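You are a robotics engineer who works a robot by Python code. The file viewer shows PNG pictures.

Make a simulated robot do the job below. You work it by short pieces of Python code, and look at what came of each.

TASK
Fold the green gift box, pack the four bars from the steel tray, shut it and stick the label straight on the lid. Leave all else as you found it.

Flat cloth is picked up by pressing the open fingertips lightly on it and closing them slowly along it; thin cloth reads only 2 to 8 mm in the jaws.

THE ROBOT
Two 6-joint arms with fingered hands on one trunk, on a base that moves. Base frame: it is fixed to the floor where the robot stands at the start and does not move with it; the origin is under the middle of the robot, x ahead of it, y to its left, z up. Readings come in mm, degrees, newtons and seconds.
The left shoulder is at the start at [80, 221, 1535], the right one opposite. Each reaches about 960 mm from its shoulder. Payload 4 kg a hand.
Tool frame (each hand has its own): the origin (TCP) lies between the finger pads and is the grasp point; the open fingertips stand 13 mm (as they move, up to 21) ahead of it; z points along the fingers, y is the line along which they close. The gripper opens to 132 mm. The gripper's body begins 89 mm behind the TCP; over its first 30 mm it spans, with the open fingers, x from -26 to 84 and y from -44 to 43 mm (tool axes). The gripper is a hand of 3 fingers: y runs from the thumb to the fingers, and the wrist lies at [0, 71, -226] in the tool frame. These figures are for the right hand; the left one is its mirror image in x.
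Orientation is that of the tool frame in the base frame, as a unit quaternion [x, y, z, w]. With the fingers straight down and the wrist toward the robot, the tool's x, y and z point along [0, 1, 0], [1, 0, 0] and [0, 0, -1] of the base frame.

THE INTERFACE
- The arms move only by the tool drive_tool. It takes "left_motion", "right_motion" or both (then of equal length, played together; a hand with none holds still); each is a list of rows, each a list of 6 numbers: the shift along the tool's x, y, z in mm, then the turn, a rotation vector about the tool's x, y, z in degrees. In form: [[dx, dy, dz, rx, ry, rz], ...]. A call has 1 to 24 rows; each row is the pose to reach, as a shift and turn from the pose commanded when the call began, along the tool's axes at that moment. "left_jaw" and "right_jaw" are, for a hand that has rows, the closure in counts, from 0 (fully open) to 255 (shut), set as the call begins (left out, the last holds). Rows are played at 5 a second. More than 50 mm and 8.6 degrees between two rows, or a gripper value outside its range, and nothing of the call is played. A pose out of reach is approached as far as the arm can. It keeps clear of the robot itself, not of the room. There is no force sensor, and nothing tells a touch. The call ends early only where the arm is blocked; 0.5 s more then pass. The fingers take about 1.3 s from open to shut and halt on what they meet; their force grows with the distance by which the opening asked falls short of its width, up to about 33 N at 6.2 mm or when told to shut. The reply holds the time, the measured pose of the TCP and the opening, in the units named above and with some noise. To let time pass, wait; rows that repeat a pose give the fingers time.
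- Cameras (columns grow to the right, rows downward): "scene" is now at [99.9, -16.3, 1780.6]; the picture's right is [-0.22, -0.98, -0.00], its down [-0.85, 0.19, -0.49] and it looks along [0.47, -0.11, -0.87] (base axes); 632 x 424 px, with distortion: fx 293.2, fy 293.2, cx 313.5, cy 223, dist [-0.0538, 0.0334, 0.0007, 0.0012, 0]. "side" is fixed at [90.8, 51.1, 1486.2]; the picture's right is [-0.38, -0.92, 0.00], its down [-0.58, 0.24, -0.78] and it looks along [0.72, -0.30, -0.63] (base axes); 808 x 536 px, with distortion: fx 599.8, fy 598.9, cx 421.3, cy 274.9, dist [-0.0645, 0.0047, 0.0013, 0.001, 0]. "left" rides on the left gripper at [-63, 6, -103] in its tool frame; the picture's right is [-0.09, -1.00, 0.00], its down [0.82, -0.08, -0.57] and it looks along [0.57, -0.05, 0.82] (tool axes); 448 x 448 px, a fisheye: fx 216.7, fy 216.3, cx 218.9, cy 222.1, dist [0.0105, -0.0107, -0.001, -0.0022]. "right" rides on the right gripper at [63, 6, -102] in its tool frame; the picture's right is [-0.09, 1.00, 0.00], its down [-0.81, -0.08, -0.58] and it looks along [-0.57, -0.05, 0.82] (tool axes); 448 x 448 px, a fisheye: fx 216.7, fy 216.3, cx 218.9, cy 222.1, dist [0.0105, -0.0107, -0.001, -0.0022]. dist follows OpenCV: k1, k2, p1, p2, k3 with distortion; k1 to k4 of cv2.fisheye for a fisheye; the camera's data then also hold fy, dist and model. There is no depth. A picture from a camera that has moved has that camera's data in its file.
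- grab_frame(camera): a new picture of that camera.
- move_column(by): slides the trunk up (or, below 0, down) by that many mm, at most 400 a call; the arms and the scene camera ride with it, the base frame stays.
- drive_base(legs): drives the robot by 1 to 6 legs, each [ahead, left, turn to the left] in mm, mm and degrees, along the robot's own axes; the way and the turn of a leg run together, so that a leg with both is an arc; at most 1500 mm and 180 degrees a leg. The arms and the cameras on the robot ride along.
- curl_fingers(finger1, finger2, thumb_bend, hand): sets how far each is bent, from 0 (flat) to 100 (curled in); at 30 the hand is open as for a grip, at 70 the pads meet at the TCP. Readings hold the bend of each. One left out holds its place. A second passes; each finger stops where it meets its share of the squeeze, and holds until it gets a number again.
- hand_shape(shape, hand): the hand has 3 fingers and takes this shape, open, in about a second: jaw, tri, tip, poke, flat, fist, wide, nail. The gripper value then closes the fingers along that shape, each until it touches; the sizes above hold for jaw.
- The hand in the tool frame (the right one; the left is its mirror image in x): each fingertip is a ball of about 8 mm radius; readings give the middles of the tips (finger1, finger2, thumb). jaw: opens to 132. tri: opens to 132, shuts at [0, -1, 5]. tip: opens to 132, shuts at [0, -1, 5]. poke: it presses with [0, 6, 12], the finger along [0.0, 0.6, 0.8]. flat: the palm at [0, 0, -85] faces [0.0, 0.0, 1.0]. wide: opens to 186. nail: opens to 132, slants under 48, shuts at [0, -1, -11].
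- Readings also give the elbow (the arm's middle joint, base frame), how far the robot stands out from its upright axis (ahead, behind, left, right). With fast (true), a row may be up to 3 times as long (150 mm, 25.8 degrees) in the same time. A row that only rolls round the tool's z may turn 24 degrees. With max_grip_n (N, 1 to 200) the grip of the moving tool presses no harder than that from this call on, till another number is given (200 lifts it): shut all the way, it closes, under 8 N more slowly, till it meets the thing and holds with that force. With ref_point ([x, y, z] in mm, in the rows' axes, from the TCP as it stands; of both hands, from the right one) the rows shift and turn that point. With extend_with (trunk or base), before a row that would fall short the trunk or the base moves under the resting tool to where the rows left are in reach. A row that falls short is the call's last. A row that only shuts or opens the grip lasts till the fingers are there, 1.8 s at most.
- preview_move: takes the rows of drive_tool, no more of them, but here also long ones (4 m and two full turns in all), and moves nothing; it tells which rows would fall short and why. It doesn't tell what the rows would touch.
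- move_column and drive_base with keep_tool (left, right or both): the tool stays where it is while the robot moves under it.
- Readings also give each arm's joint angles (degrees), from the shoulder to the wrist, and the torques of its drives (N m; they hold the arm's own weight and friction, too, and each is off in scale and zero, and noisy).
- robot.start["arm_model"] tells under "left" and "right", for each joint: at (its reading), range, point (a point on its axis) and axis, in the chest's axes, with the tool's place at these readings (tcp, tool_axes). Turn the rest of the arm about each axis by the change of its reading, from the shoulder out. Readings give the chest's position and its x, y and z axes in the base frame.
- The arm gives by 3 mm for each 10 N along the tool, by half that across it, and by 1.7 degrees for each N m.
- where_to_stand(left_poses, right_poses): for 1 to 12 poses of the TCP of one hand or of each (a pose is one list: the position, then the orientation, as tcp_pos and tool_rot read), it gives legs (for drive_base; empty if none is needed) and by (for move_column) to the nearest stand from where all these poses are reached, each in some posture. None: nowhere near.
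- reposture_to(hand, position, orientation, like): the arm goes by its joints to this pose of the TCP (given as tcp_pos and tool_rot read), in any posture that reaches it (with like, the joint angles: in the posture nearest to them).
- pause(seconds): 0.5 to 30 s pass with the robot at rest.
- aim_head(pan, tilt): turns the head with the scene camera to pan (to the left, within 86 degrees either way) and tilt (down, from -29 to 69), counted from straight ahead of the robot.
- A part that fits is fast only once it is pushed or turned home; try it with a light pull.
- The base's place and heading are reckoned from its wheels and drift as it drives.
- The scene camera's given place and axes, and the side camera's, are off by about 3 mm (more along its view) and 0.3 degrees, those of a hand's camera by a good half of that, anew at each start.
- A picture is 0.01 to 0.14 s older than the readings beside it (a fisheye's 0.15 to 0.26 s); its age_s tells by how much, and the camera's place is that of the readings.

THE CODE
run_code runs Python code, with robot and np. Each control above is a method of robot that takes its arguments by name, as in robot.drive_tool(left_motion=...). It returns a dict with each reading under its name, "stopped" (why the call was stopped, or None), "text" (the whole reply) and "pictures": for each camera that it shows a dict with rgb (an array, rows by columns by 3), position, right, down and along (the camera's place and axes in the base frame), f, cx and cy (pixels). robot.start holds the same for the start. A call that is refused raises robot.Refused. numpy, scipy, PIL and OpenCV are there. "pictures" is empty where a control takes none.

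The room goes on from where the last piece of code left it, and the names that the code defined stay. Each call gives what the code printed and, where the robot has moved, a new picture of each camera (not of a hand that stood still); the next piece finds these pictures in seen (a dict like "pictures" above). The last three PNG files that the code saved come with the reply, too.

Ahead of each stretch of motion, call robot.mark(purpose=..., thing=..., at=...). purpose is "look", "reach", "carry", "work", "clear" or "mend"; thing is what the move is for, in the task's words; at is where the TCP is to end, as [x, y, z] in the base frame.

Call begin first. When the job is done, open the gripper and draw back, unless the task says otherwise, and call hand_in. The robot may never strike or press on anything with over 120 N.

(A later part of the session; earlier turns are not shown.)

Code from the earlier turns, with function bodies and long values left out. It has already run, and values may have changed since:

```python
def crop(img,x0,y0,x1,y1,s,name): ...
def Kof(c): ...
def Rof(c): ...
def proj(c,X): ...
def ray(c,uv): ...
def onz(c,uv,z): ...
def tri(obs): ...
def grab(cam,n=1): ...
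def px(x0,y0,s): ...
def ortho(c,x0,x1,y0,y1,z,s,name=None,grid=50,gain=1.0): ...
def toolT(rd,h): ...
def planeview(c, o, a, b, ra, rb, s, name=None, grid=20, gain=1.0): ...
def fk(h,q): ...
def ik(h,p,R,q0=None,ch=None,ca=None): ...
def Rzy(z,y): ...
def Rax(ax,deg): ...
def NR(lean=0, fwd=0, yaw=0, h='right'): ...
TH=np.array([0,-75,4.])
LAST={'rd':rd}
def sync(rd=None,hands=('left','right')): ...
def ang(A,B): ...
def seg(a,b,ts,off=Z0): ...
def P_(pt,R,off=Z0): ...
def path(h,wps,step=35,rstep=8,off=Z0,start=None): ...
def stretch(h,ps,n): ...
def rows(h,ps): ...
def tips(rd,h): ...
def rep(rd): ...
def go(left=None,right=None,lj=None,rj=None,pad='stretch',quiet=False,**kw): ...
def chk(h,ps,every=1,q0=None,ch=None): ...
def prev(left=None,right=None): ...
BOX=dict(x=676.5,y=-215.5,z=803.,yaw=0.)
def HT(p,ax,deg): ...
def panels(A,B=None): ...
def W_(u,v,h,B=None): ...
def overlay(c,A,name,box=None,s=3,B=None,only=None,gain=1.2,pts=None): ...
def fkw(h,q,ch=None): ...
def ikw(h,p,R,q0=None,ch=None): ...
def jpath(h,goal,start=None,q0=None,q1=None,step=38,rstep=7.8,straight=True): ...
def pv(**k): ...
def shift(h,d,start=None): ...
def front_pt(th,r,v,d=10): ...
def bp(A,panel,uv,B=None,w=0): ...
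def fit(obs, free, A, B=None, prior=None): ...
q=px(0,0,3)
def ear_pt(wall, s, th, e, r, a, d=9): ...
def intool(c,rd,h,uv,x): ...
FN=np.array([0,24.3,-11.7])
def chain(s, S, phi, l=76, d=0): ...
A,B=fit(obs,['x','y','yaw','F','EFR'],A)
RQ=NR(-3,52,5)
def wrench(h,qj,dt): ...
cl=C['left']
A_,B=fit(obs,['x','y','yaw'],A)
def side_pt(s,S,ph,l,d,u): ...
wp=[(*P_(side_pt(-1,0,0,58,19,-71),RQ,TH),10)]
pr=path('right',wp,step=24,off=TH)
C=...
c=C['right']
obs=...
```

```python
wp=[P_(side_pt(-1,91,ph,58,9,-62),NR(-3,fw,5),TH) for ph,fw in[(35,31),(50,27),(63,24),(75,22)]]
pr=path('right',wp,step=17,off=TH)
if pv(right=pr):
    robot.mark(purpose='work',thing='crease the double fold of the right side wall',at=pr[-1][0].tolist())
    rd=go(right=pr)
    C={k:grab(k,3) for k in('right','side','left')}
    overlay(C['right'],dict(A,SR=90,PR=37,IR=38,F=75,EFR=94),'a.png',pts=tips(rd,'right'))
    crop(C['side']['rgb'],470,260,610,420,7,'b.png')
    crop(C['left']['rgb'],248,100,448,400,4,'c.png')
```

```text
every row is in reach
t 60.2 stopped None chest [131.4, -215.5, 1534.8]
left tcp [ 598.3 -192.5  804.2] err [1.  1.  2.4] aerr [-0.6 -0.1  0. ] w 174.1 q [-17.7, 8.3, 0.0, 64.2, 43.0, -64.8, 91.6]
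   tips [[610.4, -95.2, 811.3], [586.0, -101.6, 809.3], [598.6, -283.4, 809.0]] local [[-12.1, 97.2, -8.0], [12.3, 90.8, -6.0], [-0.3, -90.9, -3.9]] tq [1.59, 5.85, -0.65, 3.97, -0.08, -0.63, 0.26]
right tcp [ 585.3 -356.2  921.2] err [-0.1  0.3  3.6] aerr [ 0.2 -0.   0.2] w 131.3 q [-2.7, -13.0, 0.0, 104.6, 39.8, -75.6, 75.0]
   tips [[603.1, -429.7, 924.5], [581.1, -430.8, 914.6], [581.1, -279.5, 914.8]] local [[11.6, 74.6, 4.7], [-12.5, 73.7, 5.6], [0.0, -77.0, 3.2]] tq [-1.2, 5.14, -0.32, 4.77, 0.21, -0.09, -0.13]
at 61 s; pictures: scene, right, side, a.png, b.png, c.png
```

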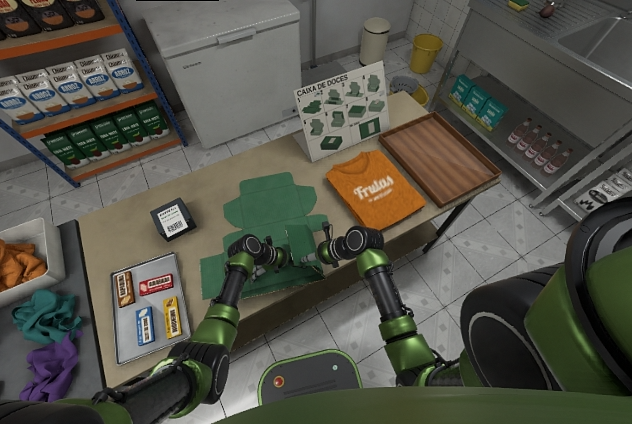

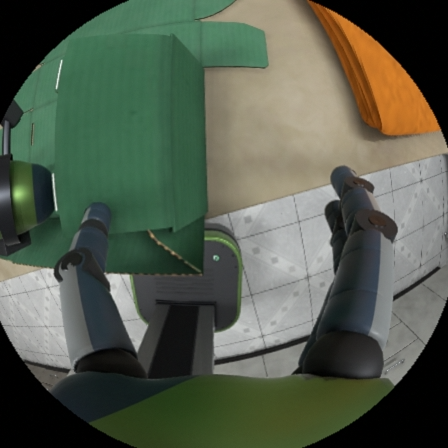

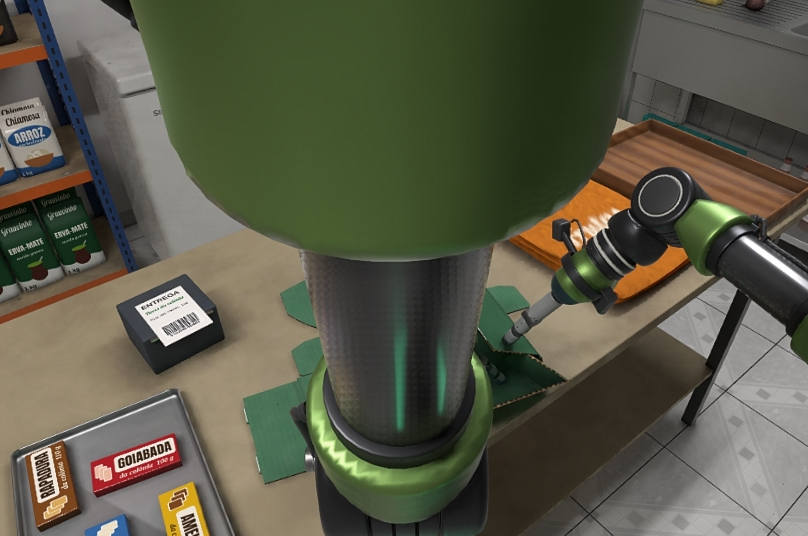

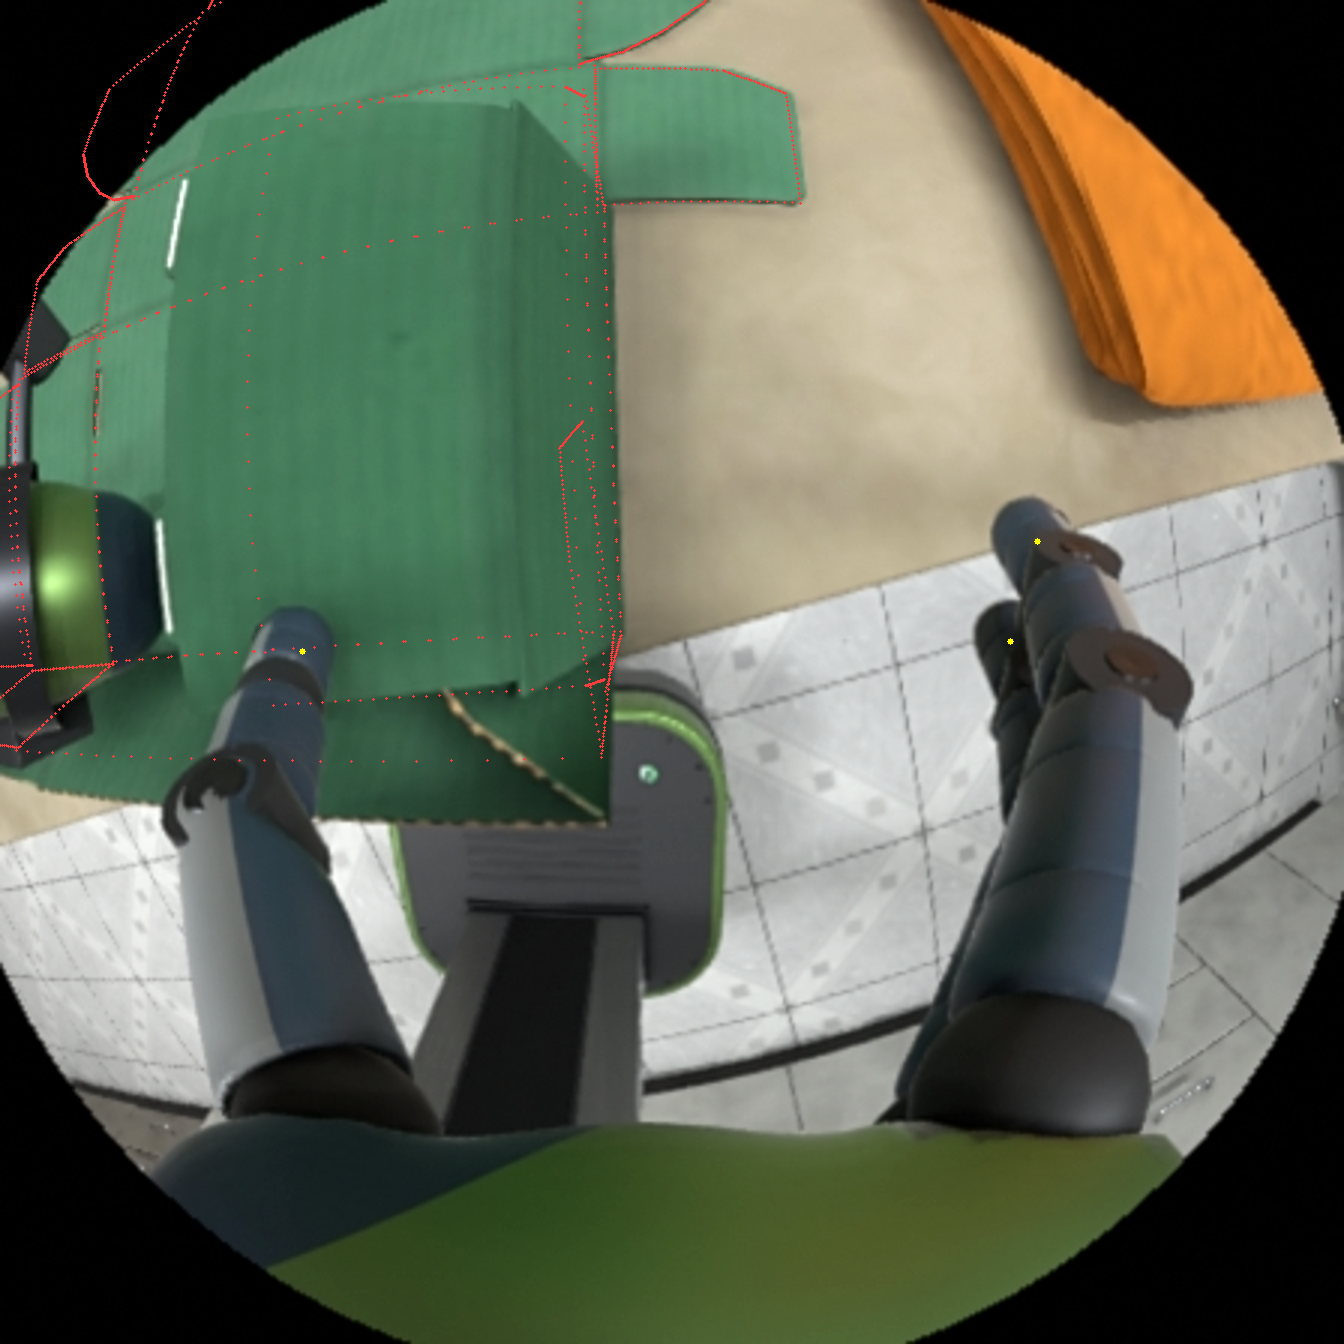

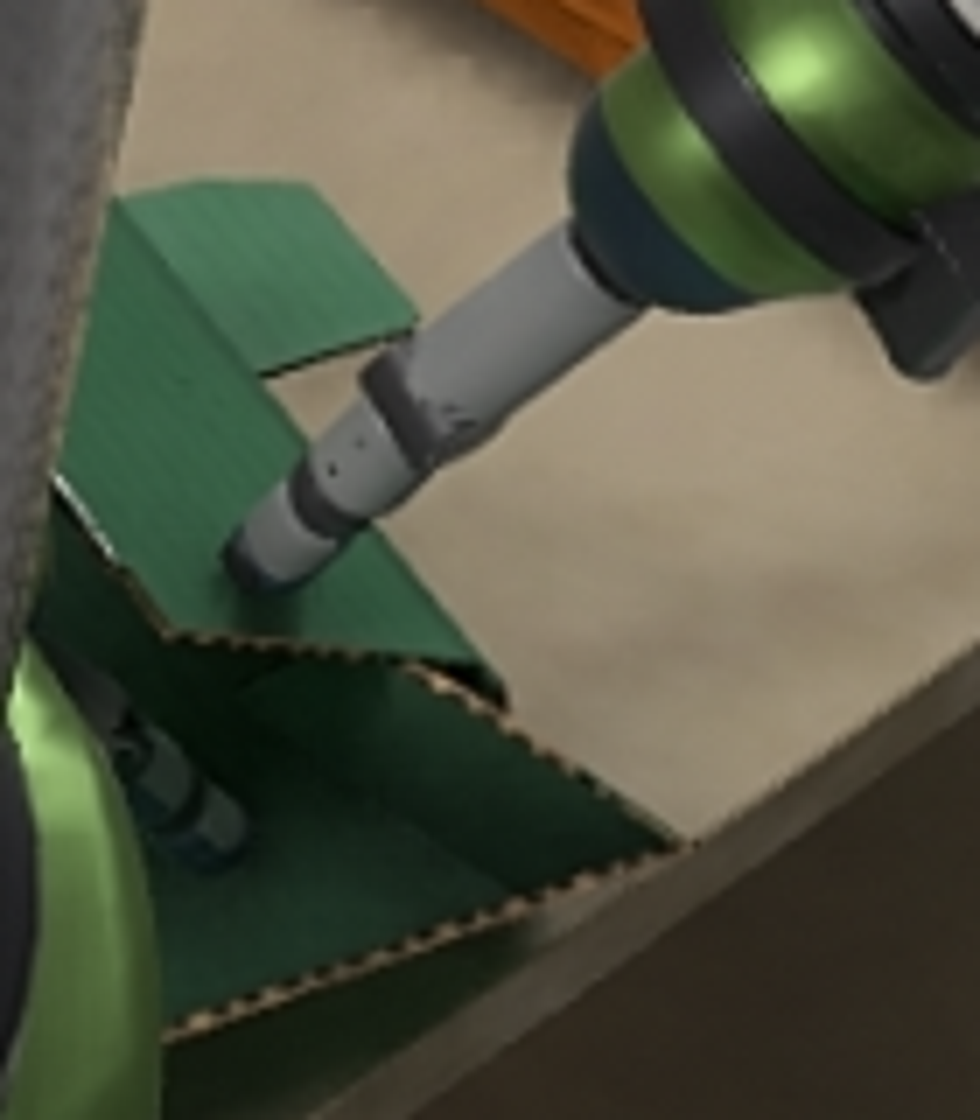

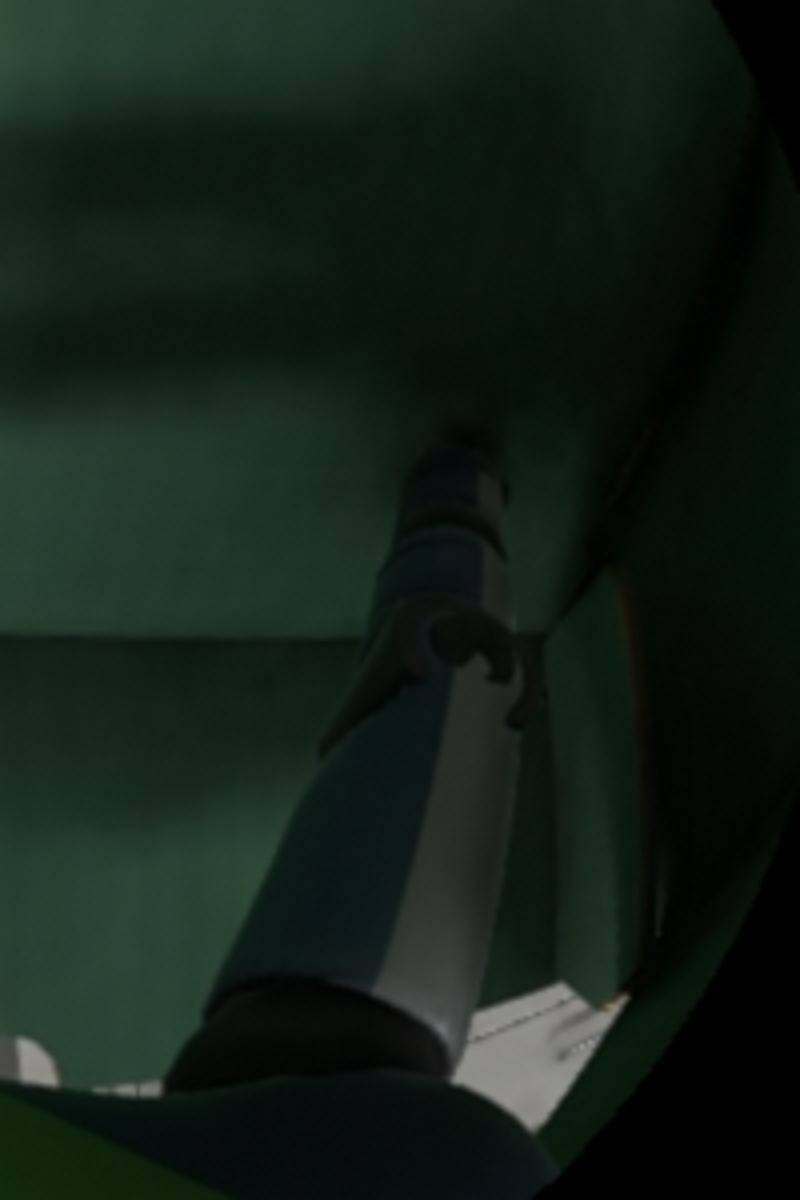

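```python
c=C['right']
obs=[(c,'IR',(76.5,-289),q(207,118)),(c,'IR',(-76.5,-289),q(185,705)),(c,'SR',(82.5,-206),q(514,101)),(c,'SR',(-82.5,-206),q(523,696)),(c,'F',(-160,-123.5),q(607,824)),(c,'EFR',((-158,-123.5),(-155,-176)),q(455,705))]
A2,_=fit(obs,['SR','PR','IR','F','EFR'],dict(A,SR=100,PR=25,IR=25,EFR=120))
overlay(c,A2,'a.png')
```

```text
{'SR': 105.2, 'PR': 44.7, 'IR': 1.4, 'F': 54.3, 'EFR': 123.0} rms 1.23 max 3.8
at 61 s; pictures: a.png
```

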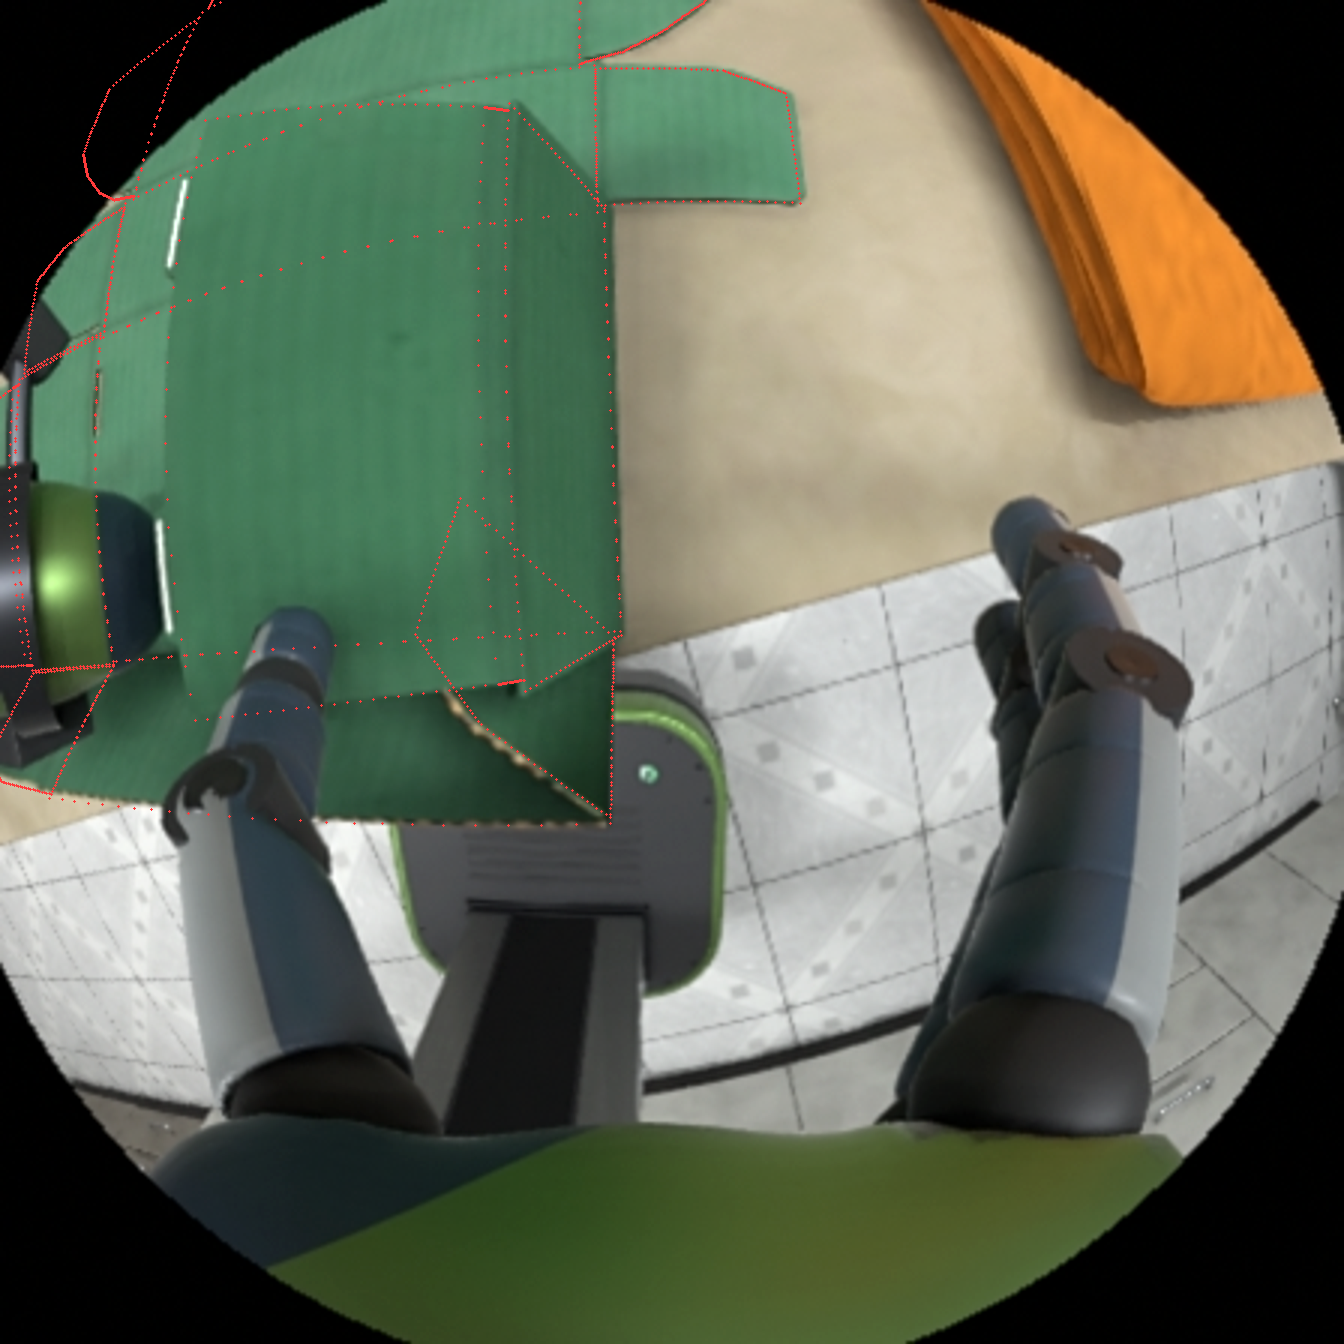

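```python
yw=BOX['yaw']
def NB(lean=0,fwd=0,yaw=0,h='right'): return Rax([0,0,1],BOX['yaw'])@NR(lean,fwd,yaw,h)
tests=[('left',P_(W_(112,213,7),NB(4,0,0,'left'),FN)),('right',P_(W_(112,-213,7),NB(4),FN)),('left',P_(W_(112,170,75),NB(-25,0,0,'left'),FN)),('right',P_(W_(112,-170,75),NB(-25),FN)),
('right',P_(W_(100,-124,62),NB(0,-10))),('right',P_(W_(21,-124,24),NB(0,20))),('left',P_(ear_pt('F',1,62,0,50,55),NB(0,28,0,'left'),TH)),('left',P_(ear_pt('F',1,62,130,50,55),NB(0,28,0,'left'),TH)),('right',P_(W_(-10,-110,100),NB(45,10,0))),('left',P_(W_(0,301,7),NB(4,0,0,'left'),FN))]
for z in (1535,1480,1450,1400):
    print(z)
    for h,(p,R) in tests:
        qq,e=ikw(h,p,R,q0=[0,20,0,70,40,-80,90],ch=[131,-215,z]); print('  ',h,p,qq,round(e,1))
```

```text
1535
   left [748.6 -22.9 799. ] [  5.8  39.8   0.   12.1  49.7 -62.5  57.8] 20.2
   right [ 759.3 -398.6  799. ] [  4.1  40.4   0.   12.1  48.9 -62.6  56.4] 29.7
   left [749.6 -57.9 856.1] [ -9.7  35.    0.   33.5  16.  -66.4  95.5] 0.0
   right [ 758.3 -363.6  856.1] [-10.9  39.8   0.   24.7  16.7 -63.2  91.5] 0.0
   right [ 745.5 -335.   864. ] [ -3.4  46.2   0.   12.1  42.8 -70.9  75.8] 10.1
   right [ 666.5 -337.3  826. ] [ -4.    4.4   0.   70.2  45.7 -62.3  67.1] 0.0
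   left [520.5  36.2 845.5] [ 25.8 -20.2   0.   95.1  49.  -76.   42.8] 0.0
   left [573.1 -45.8 872.2] [  3.7 -17.    0.   97.4  46.9 -63.5  62.4] 0.0
   right [ 635.1 -324.2  902. ] [  13.1   14.4    0.    51.8   79.7 -100.9   54.7] 0.0
   left [634.1  61.9 799. ] [ 18.8  17.2   0.   49.6  41.8 -84.4  62.2] 0.0
1480
   left [748.6 -22.9 799. ] [  6.3  34.8   0.   30.9  45.6 -75.7  69.8] 0.0
   right [ 759.3 -398.6  799. ] [  4.8  44.5   0.   12.1  47.  -70.4  61.3] 2.7
   left [749.6 -57.9 856.1] [ -9.7  29.3   0.   53.1  14.9 -79.8  99.4] 0.0
   right [ 758.3 -363.6  856.1] [-10.9  31.7   0.   49.1  15.2 -78.9  96.2] 0.0
   right [ 745.5 -335.   864. ] [ -3.3  37.9   0.   37.6  40.4 -85.8  88.1] 0.0
   right [ 666.5 -337.3  826. ] [ -4.    1.8   0.   82.9  42.5 -69.6  74.8] 0.0
   left [520.5  36.2 845.5] [ 25.7 -22.7   0.  106.4  47.7 -81.8  49.5] 0.0
   left [573.1 -45.8 872.2] [  3.7 -18.6   0.  108.   44.1 -69.8  69.4] 0.0
   right [ 635.1 -324.2  902. ] [  13.1    9.8    0.    68.2   82.1 -102.8   66.6] 0.0
   left [634.1  61.9 799. ] [ 18.8  12.5   0.   66.2  41.7 -93.3  70.2] 0.0
1450
   left [748.6 -22.9 799. ] [  6.3  30.1   0.   44.6  44.3 -82.1  76.3] 0.0
   right [ 759.3 -398.6  799. ] [  4.8  35.3   0.   35.5  44.3 -80.9  71.9] 0.0
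   left [749.6 -57.9 856.1] [ -9.7  28.1   0.   60.2  14.7 -85.5 100.9] 0.0
   right [ 758.3 -363.6  856.1] [-10.9  30.3   0.   56.7  14.9 -84.8  97.8] 0.0
   right [ 745.5 -335.   864. ] [ -3.3  35.2   0.   47.5  40.3 -91.3  92.9] 0.0
   right [ 666.5 -337.3  826. ] [ -4.    1.    0.   88.8  41.4 -73.4  78.4] 0.0
   left [520.5  36.2 845.5] [ 25.7 -23.5   0.  112.   47.3 -85.1  53.1] 0.0
   left [573.1 -45.8 872.2] [  3.7 -19.    0.  113.3  43.  -73.3  73. ] 0.0
   right [ 635.1 -324.2  902. ] [  13.1    8.4    0.    75.2   83.4 -103.5   72.3] 0.0
   left [634.1  61.9 799. ] [ 18.8  11.2   0.   73.2  42.1 -97.5  74. ] 0.0
1400
   left [748.6 -22.9 799. ] [  6.3  26.8   0.   58.7  43.8 -89.9  83.8] 0.0
   right [ 759.3 -398.6  799. ] [  4.8  30.6   0.   52.5  43.6 -89.8  80.4] 0.0
   left [749.6 -57.9 856.1] [ -9.7  27.5   0.   69.5  14.7 -93.9 103.1] 0.0
   right [ 758.3 -363.6  856.1] [-10.8  29.4   0.   66.4  14.9 -93.5 100.1] 0.0
   right [ 745.5 -335.   864. ] [ -3.3  33.5   0.   58.9  40.8 -98.7  99.2] 0.0
   right [ 666.5 -337.3  826. ] [ -4.    0.7   0.   97.5  40.1 -79.8  84. ] 0.0
   left [520.5  36.2 845.5] [ 25.7 -24.    0.  120.7  47.1 -90.6  59.1] 0.0
   left [573.1 -45.8 872.2] [  3.7 -18.7   0.  121.4  41.6 -79.6  78.8] 0.0
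   right [ 635.1 -324.2  902. ] [  13.1    7.2    0.    85.1   85.5 -104.3   81.2] 0.0
   left [634.1  61.9 799. ] [  18.8   10.1    0.    83.1   43.2 -104.    80. ] 0.0
at 61 s; pictures: none, as the robot has not moved
```

```python
wp=[P_(side_pt(-1,S,ph,58,9,-62),NR(-3,fw,5),TH) for S,ph,fw in[(100,38,24),(88,24,26),(72,18,26),(56,14,24)]]
pr=path('right',wp,step=30,off=TH)
robot.mark(purpose='clear',thing='right side panel',at=pr[-1][0].tolist())
rd=go(right=pr,quiet=True)
C0={k:grab(k,2) for k in('right','scene')}
RH=NB(0,0)
pr=path('right',[P_(W_(-50,-205,178),NR(-3,18,5),TH),P_(W_(0,-90,185),NB(0,8),TH),P_(W_(25,-42,140),RH)],step=35)
REL=NB(0,28,0,'left')
pl=path('left',[(*shift('left',[0,0,30]),15),(*shift('left',[0,15,105]),38),P_(W_(-138,178,142),REL,TH)],step=38)
chk('left',pl,2); chk('right',pr,2)
if pv(left=pl,right=pr):
    robot.mark(purpose='reach',thing='base and front left ear of the green gift box',at=pl[-1][0].tolist())
    rd=go(pl,pr,lj=0,rj=40)
    C={k:grab(k,3) for k in('right','scene','left')}
    A=dict(A,SR=50,PR=5,IR=5,F=62)
    overlay(C['right'],A,'a.png'); overlay(C['left'],A,'b.png')
```

```text
left 12 rows; worst 0.0 qmin [-18.  -27.4   0.   70.5  38.4 -88.2  52.1] qmax [ 28.8   7.    0.  117.4  47.3 -68.8 101.2] end [ 28.8 -27.4   0.  117.4  47.3 -88.2  52.1]
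right 10 rows; worst 0.0 qmin [ -13.6   -4.     0.    78.9   39.2 -102.8   68.5] qmax [ 20.3  14.9   0.  108.   41.7 -85.5 101.4] end [-13.6  14.9   0.   78.9  39.2 -85.5 101.4]
Traceback (most recent call last):
  File "code43", line 12, in <module>
    if pv(left=pl,right=pr):
       ~~^^^^^^^^^^^^^^^^^^
  File "code14", line 3, in pv
    r=robot.preview_move(**{h+'_motion':rows(h,[v[i] for i in np.unique(np.linspace(0,len(v)-1,min(len(v),24)).round().astype(int))]) for h,v in k.items()})
Refused: give rows for one hand, or as many for the one as for the other
at 63 s; pictures: scene, right, side
```

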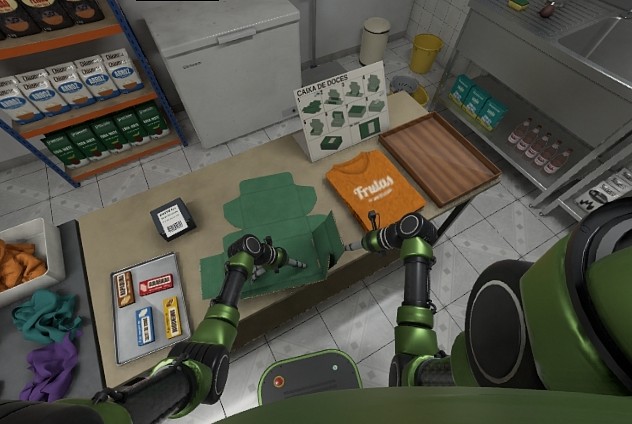

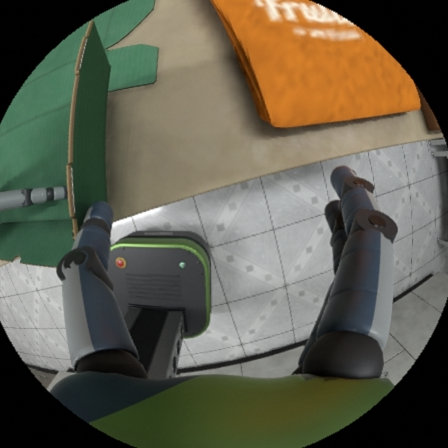

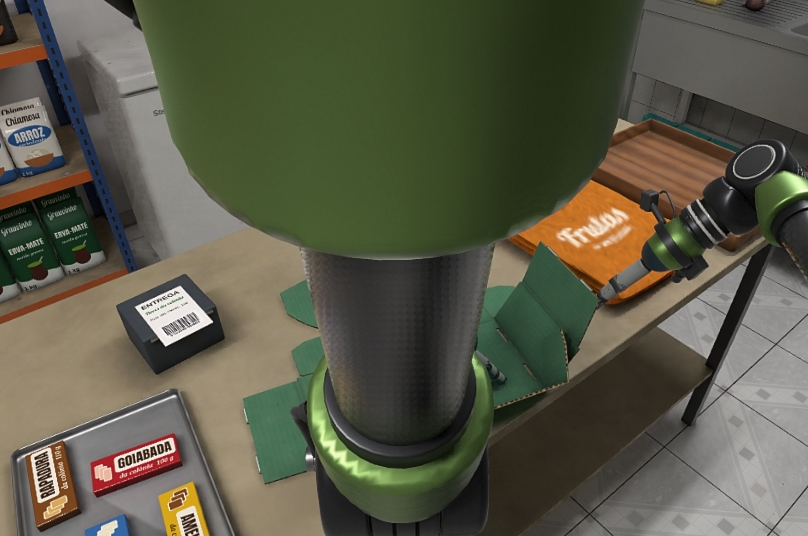

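```python
def pv(**k):
    n=max(len(v) for v in k.values()); idx=np.unique(np.linspace(0,n-1,min(n,24)).round().astype(int))
    r=robot.preview_move(**{h+'_motion':rows(h,[stretch(h,v,n)[i] for i in idx]) for h,v in k.items()})
    t=[l for l in r['text'].split('\n') if 'fingertips' not in l]; print(' | '.join(t)[:520]); return 'short' not in r['text']
# side camera: fix its offset to the arm frame from the flat left panel
CS=grab('side',4); CL=grab('left',3)
A=dict(A,SR=50,PR=15,IR=15,F=58,EFR=70)
overlay(C0['right'],A,'a.png',(0,0,260,300),4); overlay(CS,A,'b.png',(440,210,660,430),5); overlay(CL,A,'c.png')
```

```text
at 63 s; pictures: a.png, b.png, c.png
```

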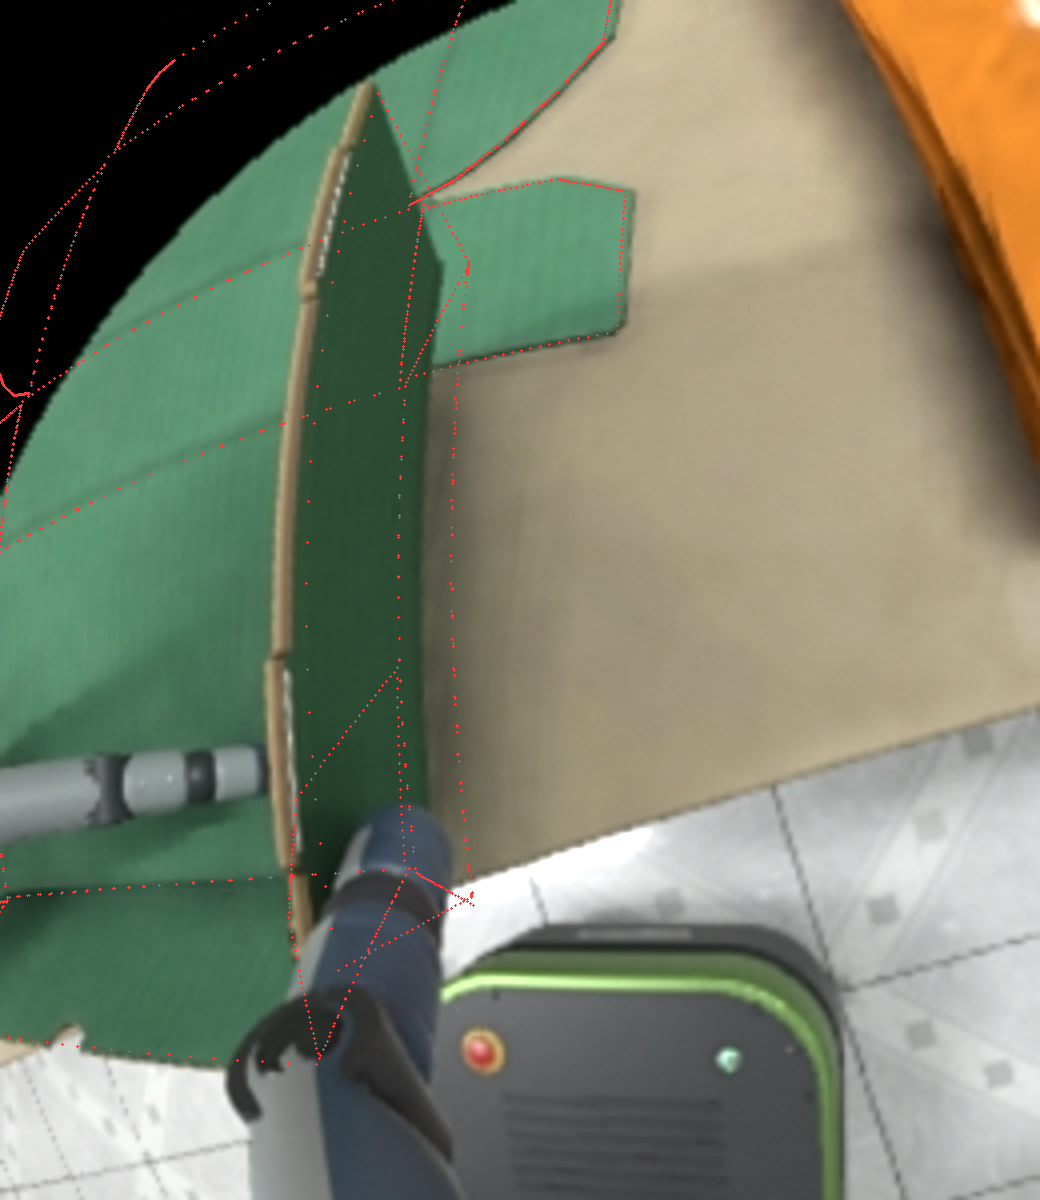

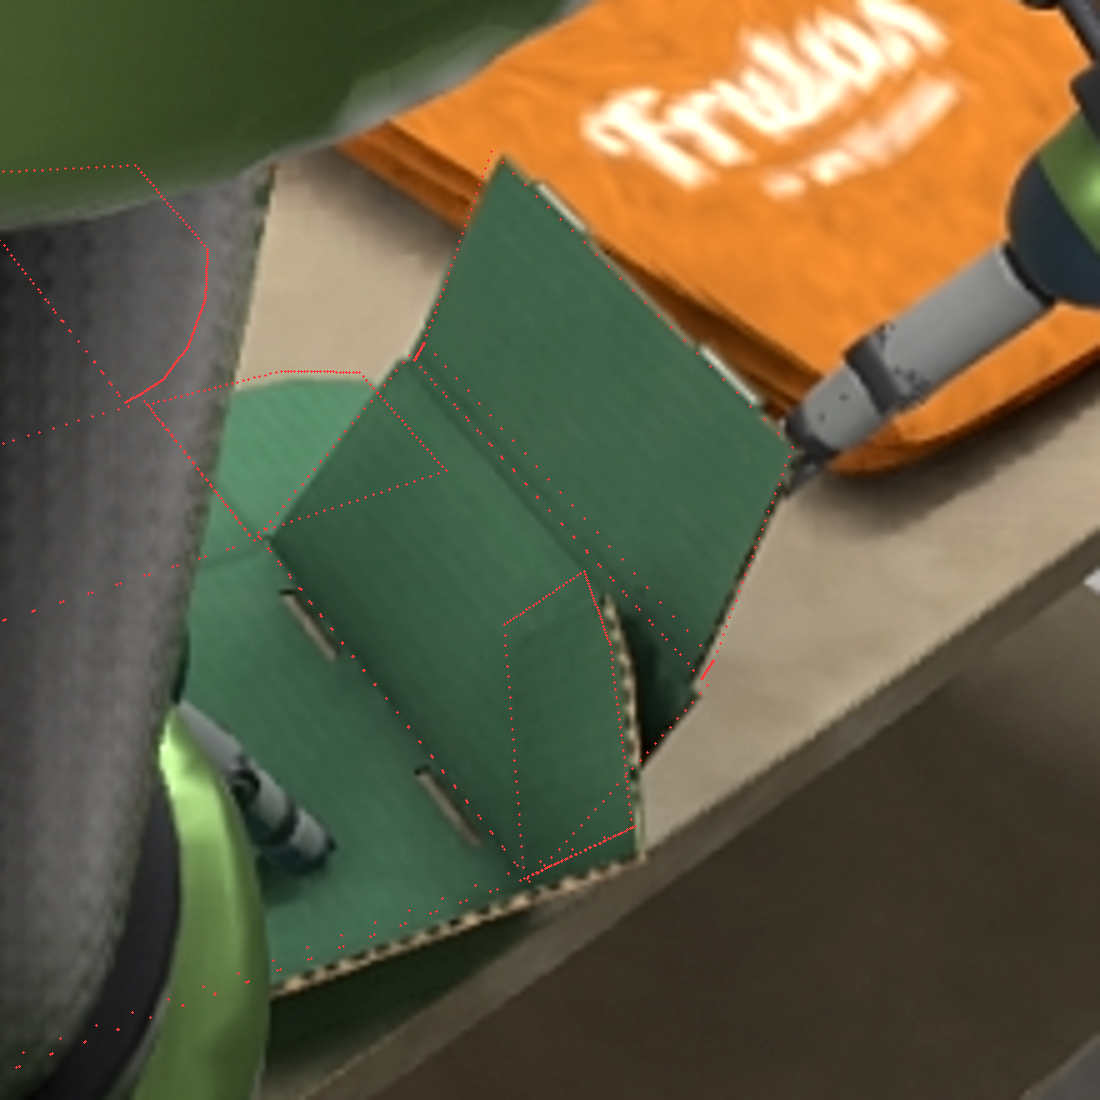

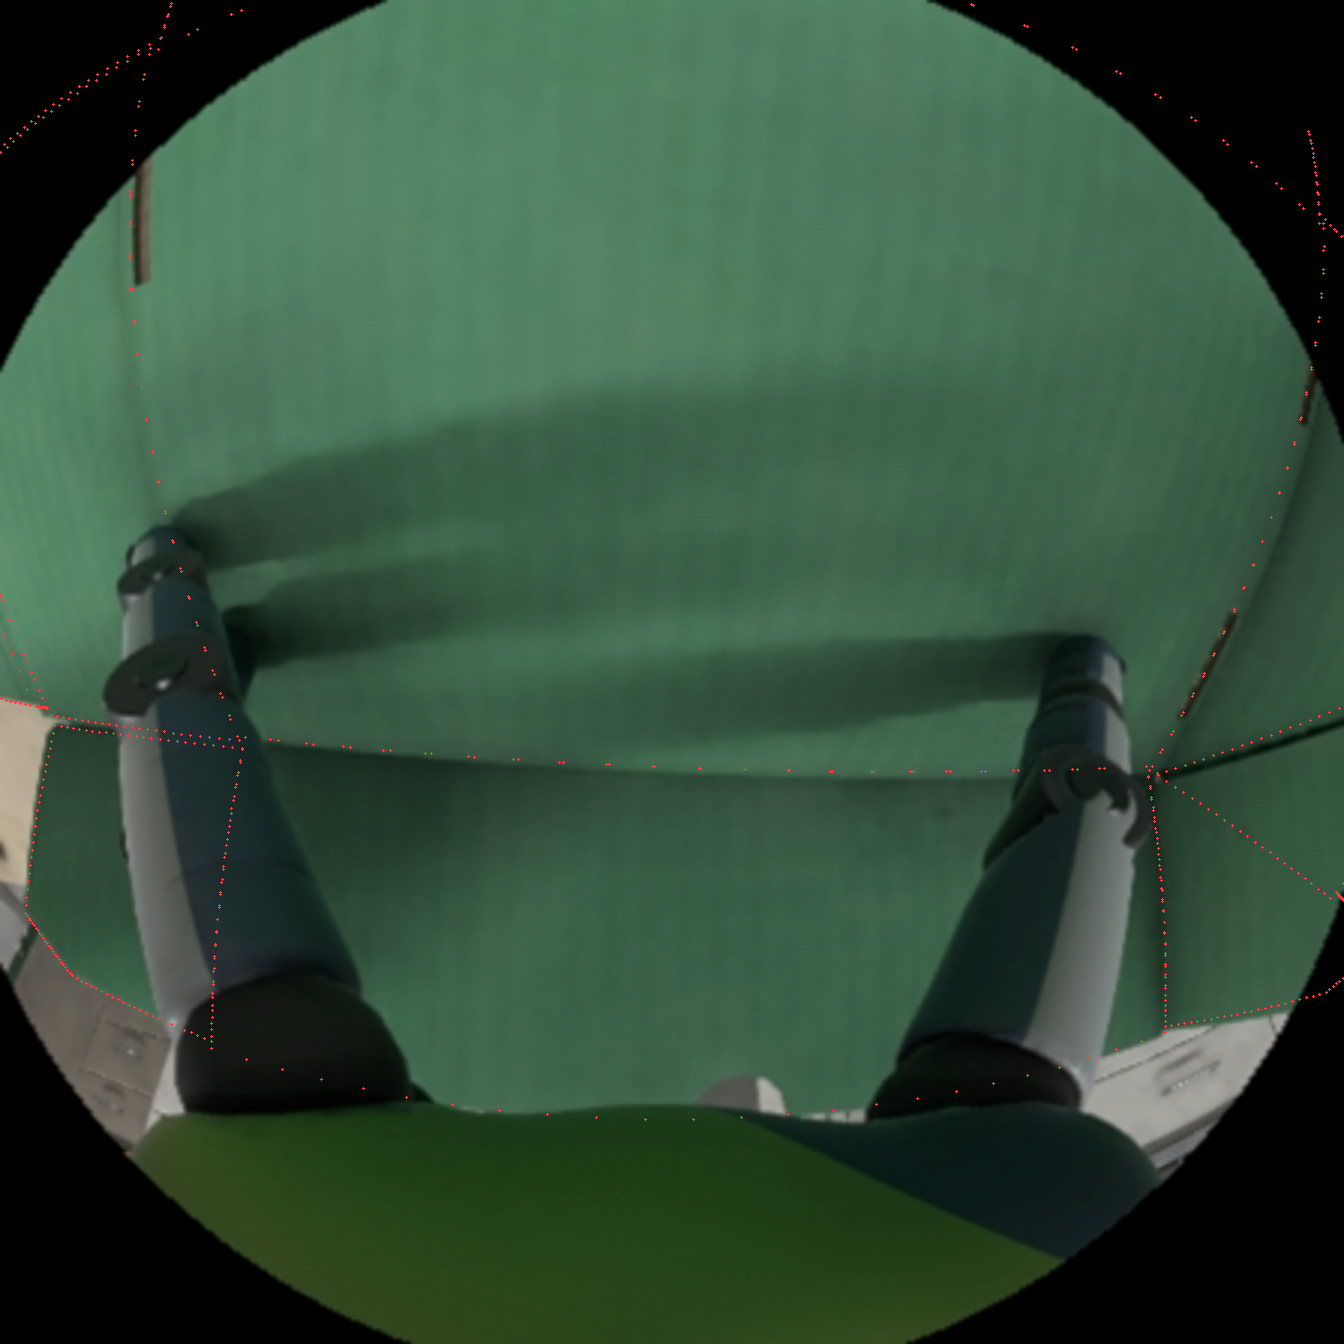

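```python
A=dict(A,SR=55,PR=11,IR=11,F=57,EFR=68)
REL=NB(0,26,0,'left')
pl=path('left',[(*shift('left',[0,0,30]),15),(*shift('left',[0,15,105]),38),P_(W_(-140,180,138),REL,TH)],step=38)
pr=path('right',[P_(W_(-50,-208,180),NR(-3,18,5),TH),P_(W_(0,-90,188),NB(0,8),TH),P_(W_(25,-42,135),RH)],step=35)
if pv(left=pl,right=pr):
    robot.mark(purpose='reach',thing='base and front left ear of the green gift box',at=pl[-1][0].tolist())
    rd=go(pl,pr,lj=0,rj=40)
    C={k:grab(k,3) for k in('right','left')}
    overlay(C['right'],A,'a.png'); overlay(C['left'],A,'b.png')
```

```text
left hand would fall short: row 11, 12 (row 11: the arm would meet the robot's body; short by 9.0 mm and 1.0 degrees; the last pose is in reach with the trunk moved by 50.0 mm; with extend_with the robot looks for a place from which the rows are in reach)
at 63 s; pictures: scene, side
```

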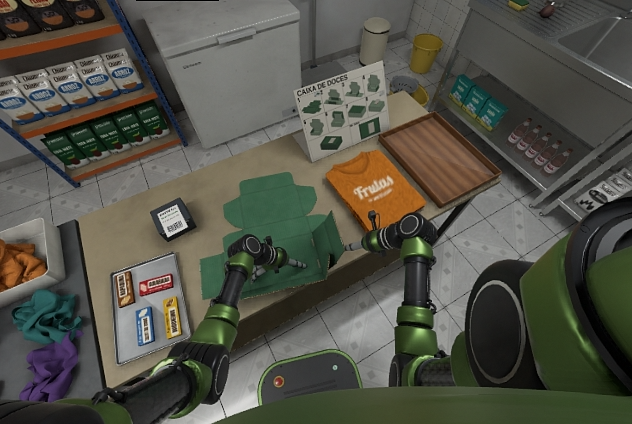

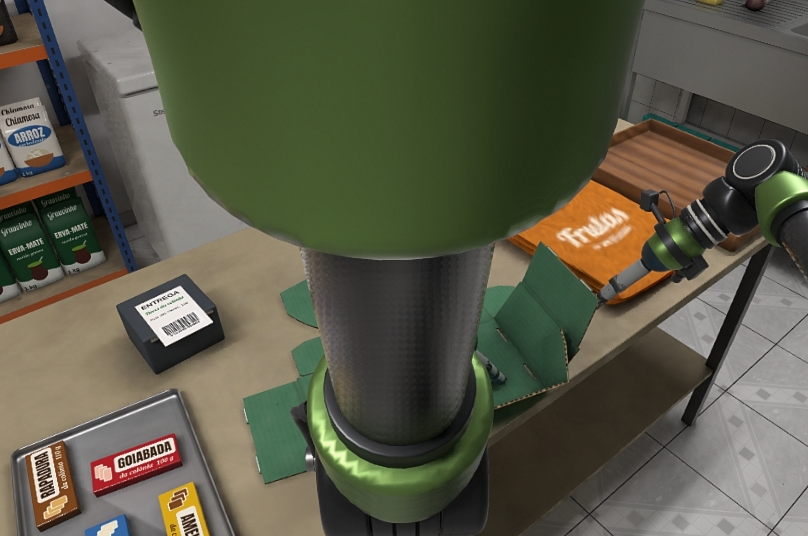

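```python
REL=NB(0,16,10,'left')
pl=path('left',[(*shift('left',[0,0,30]),15),(*shift('left',[0,15,105]),38),P_(W_(-136,180,140),REL,TH)],step=38)
if pv(left=pl,right=pr):
    robot.mark(purpose='reach',thing='base and front left ear of the green gift box',at=pl[-1][0].tolist())
    rd=go(pl,pr,lj=0,rj=40)
    C={k:grab(k,3) for k in('right','left')}
    overlay(C['right'],A,'a.png'); overlay(C['left'],A,'b.png')
```

```text
every row is in reach
t 65.7 stopped None chest [131.8, -213.9, 1533.9]
left tcp [510.1  35.7 943.7] err [-0.6 -0.8 -2.1] aerr [-0.3 -0.2 -0.1] w 131.9 q [24.4, -17.0, 0.0, 112.7, 42.8, -103.9, 59.1]
   tips [[533.5, 107.2, 941.6], [511.3, 110.9, 935.5], [499.8, -39.6, 940.2]] local [[-11.6, 74.2, 5.2], [11.7, 74.6, 4.7], [0.2, -76.0, 4.0]] tq [0.69, 3.31, -0.65, 8.85, 0.69, -0.11, 0.24]
right tcp [ 665.4 -252.8  938.2] err [-2.8  2.4  1.2] aerr [-0.2 -0.1  0.3] w 110.1 q [-14.1, 13.9, 0.0, 79.9, 38.9, -85.2, 101.4]
   tips [[679.8, -315.1, 932.8], [655.7, -316.0, 932.8], [663.4, -188.0, 934.2]] local [[12.3, 62.7, 5.7], [-11.9, 62.8, 5.6], [0.2, -64.8, 3.7]] tq [-0.28, 14.12, -0.63, 5.87, 0.62, 0.12, -0.15]
at 66 s; pictures: scene, right, left, side, a.png, b.png
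```

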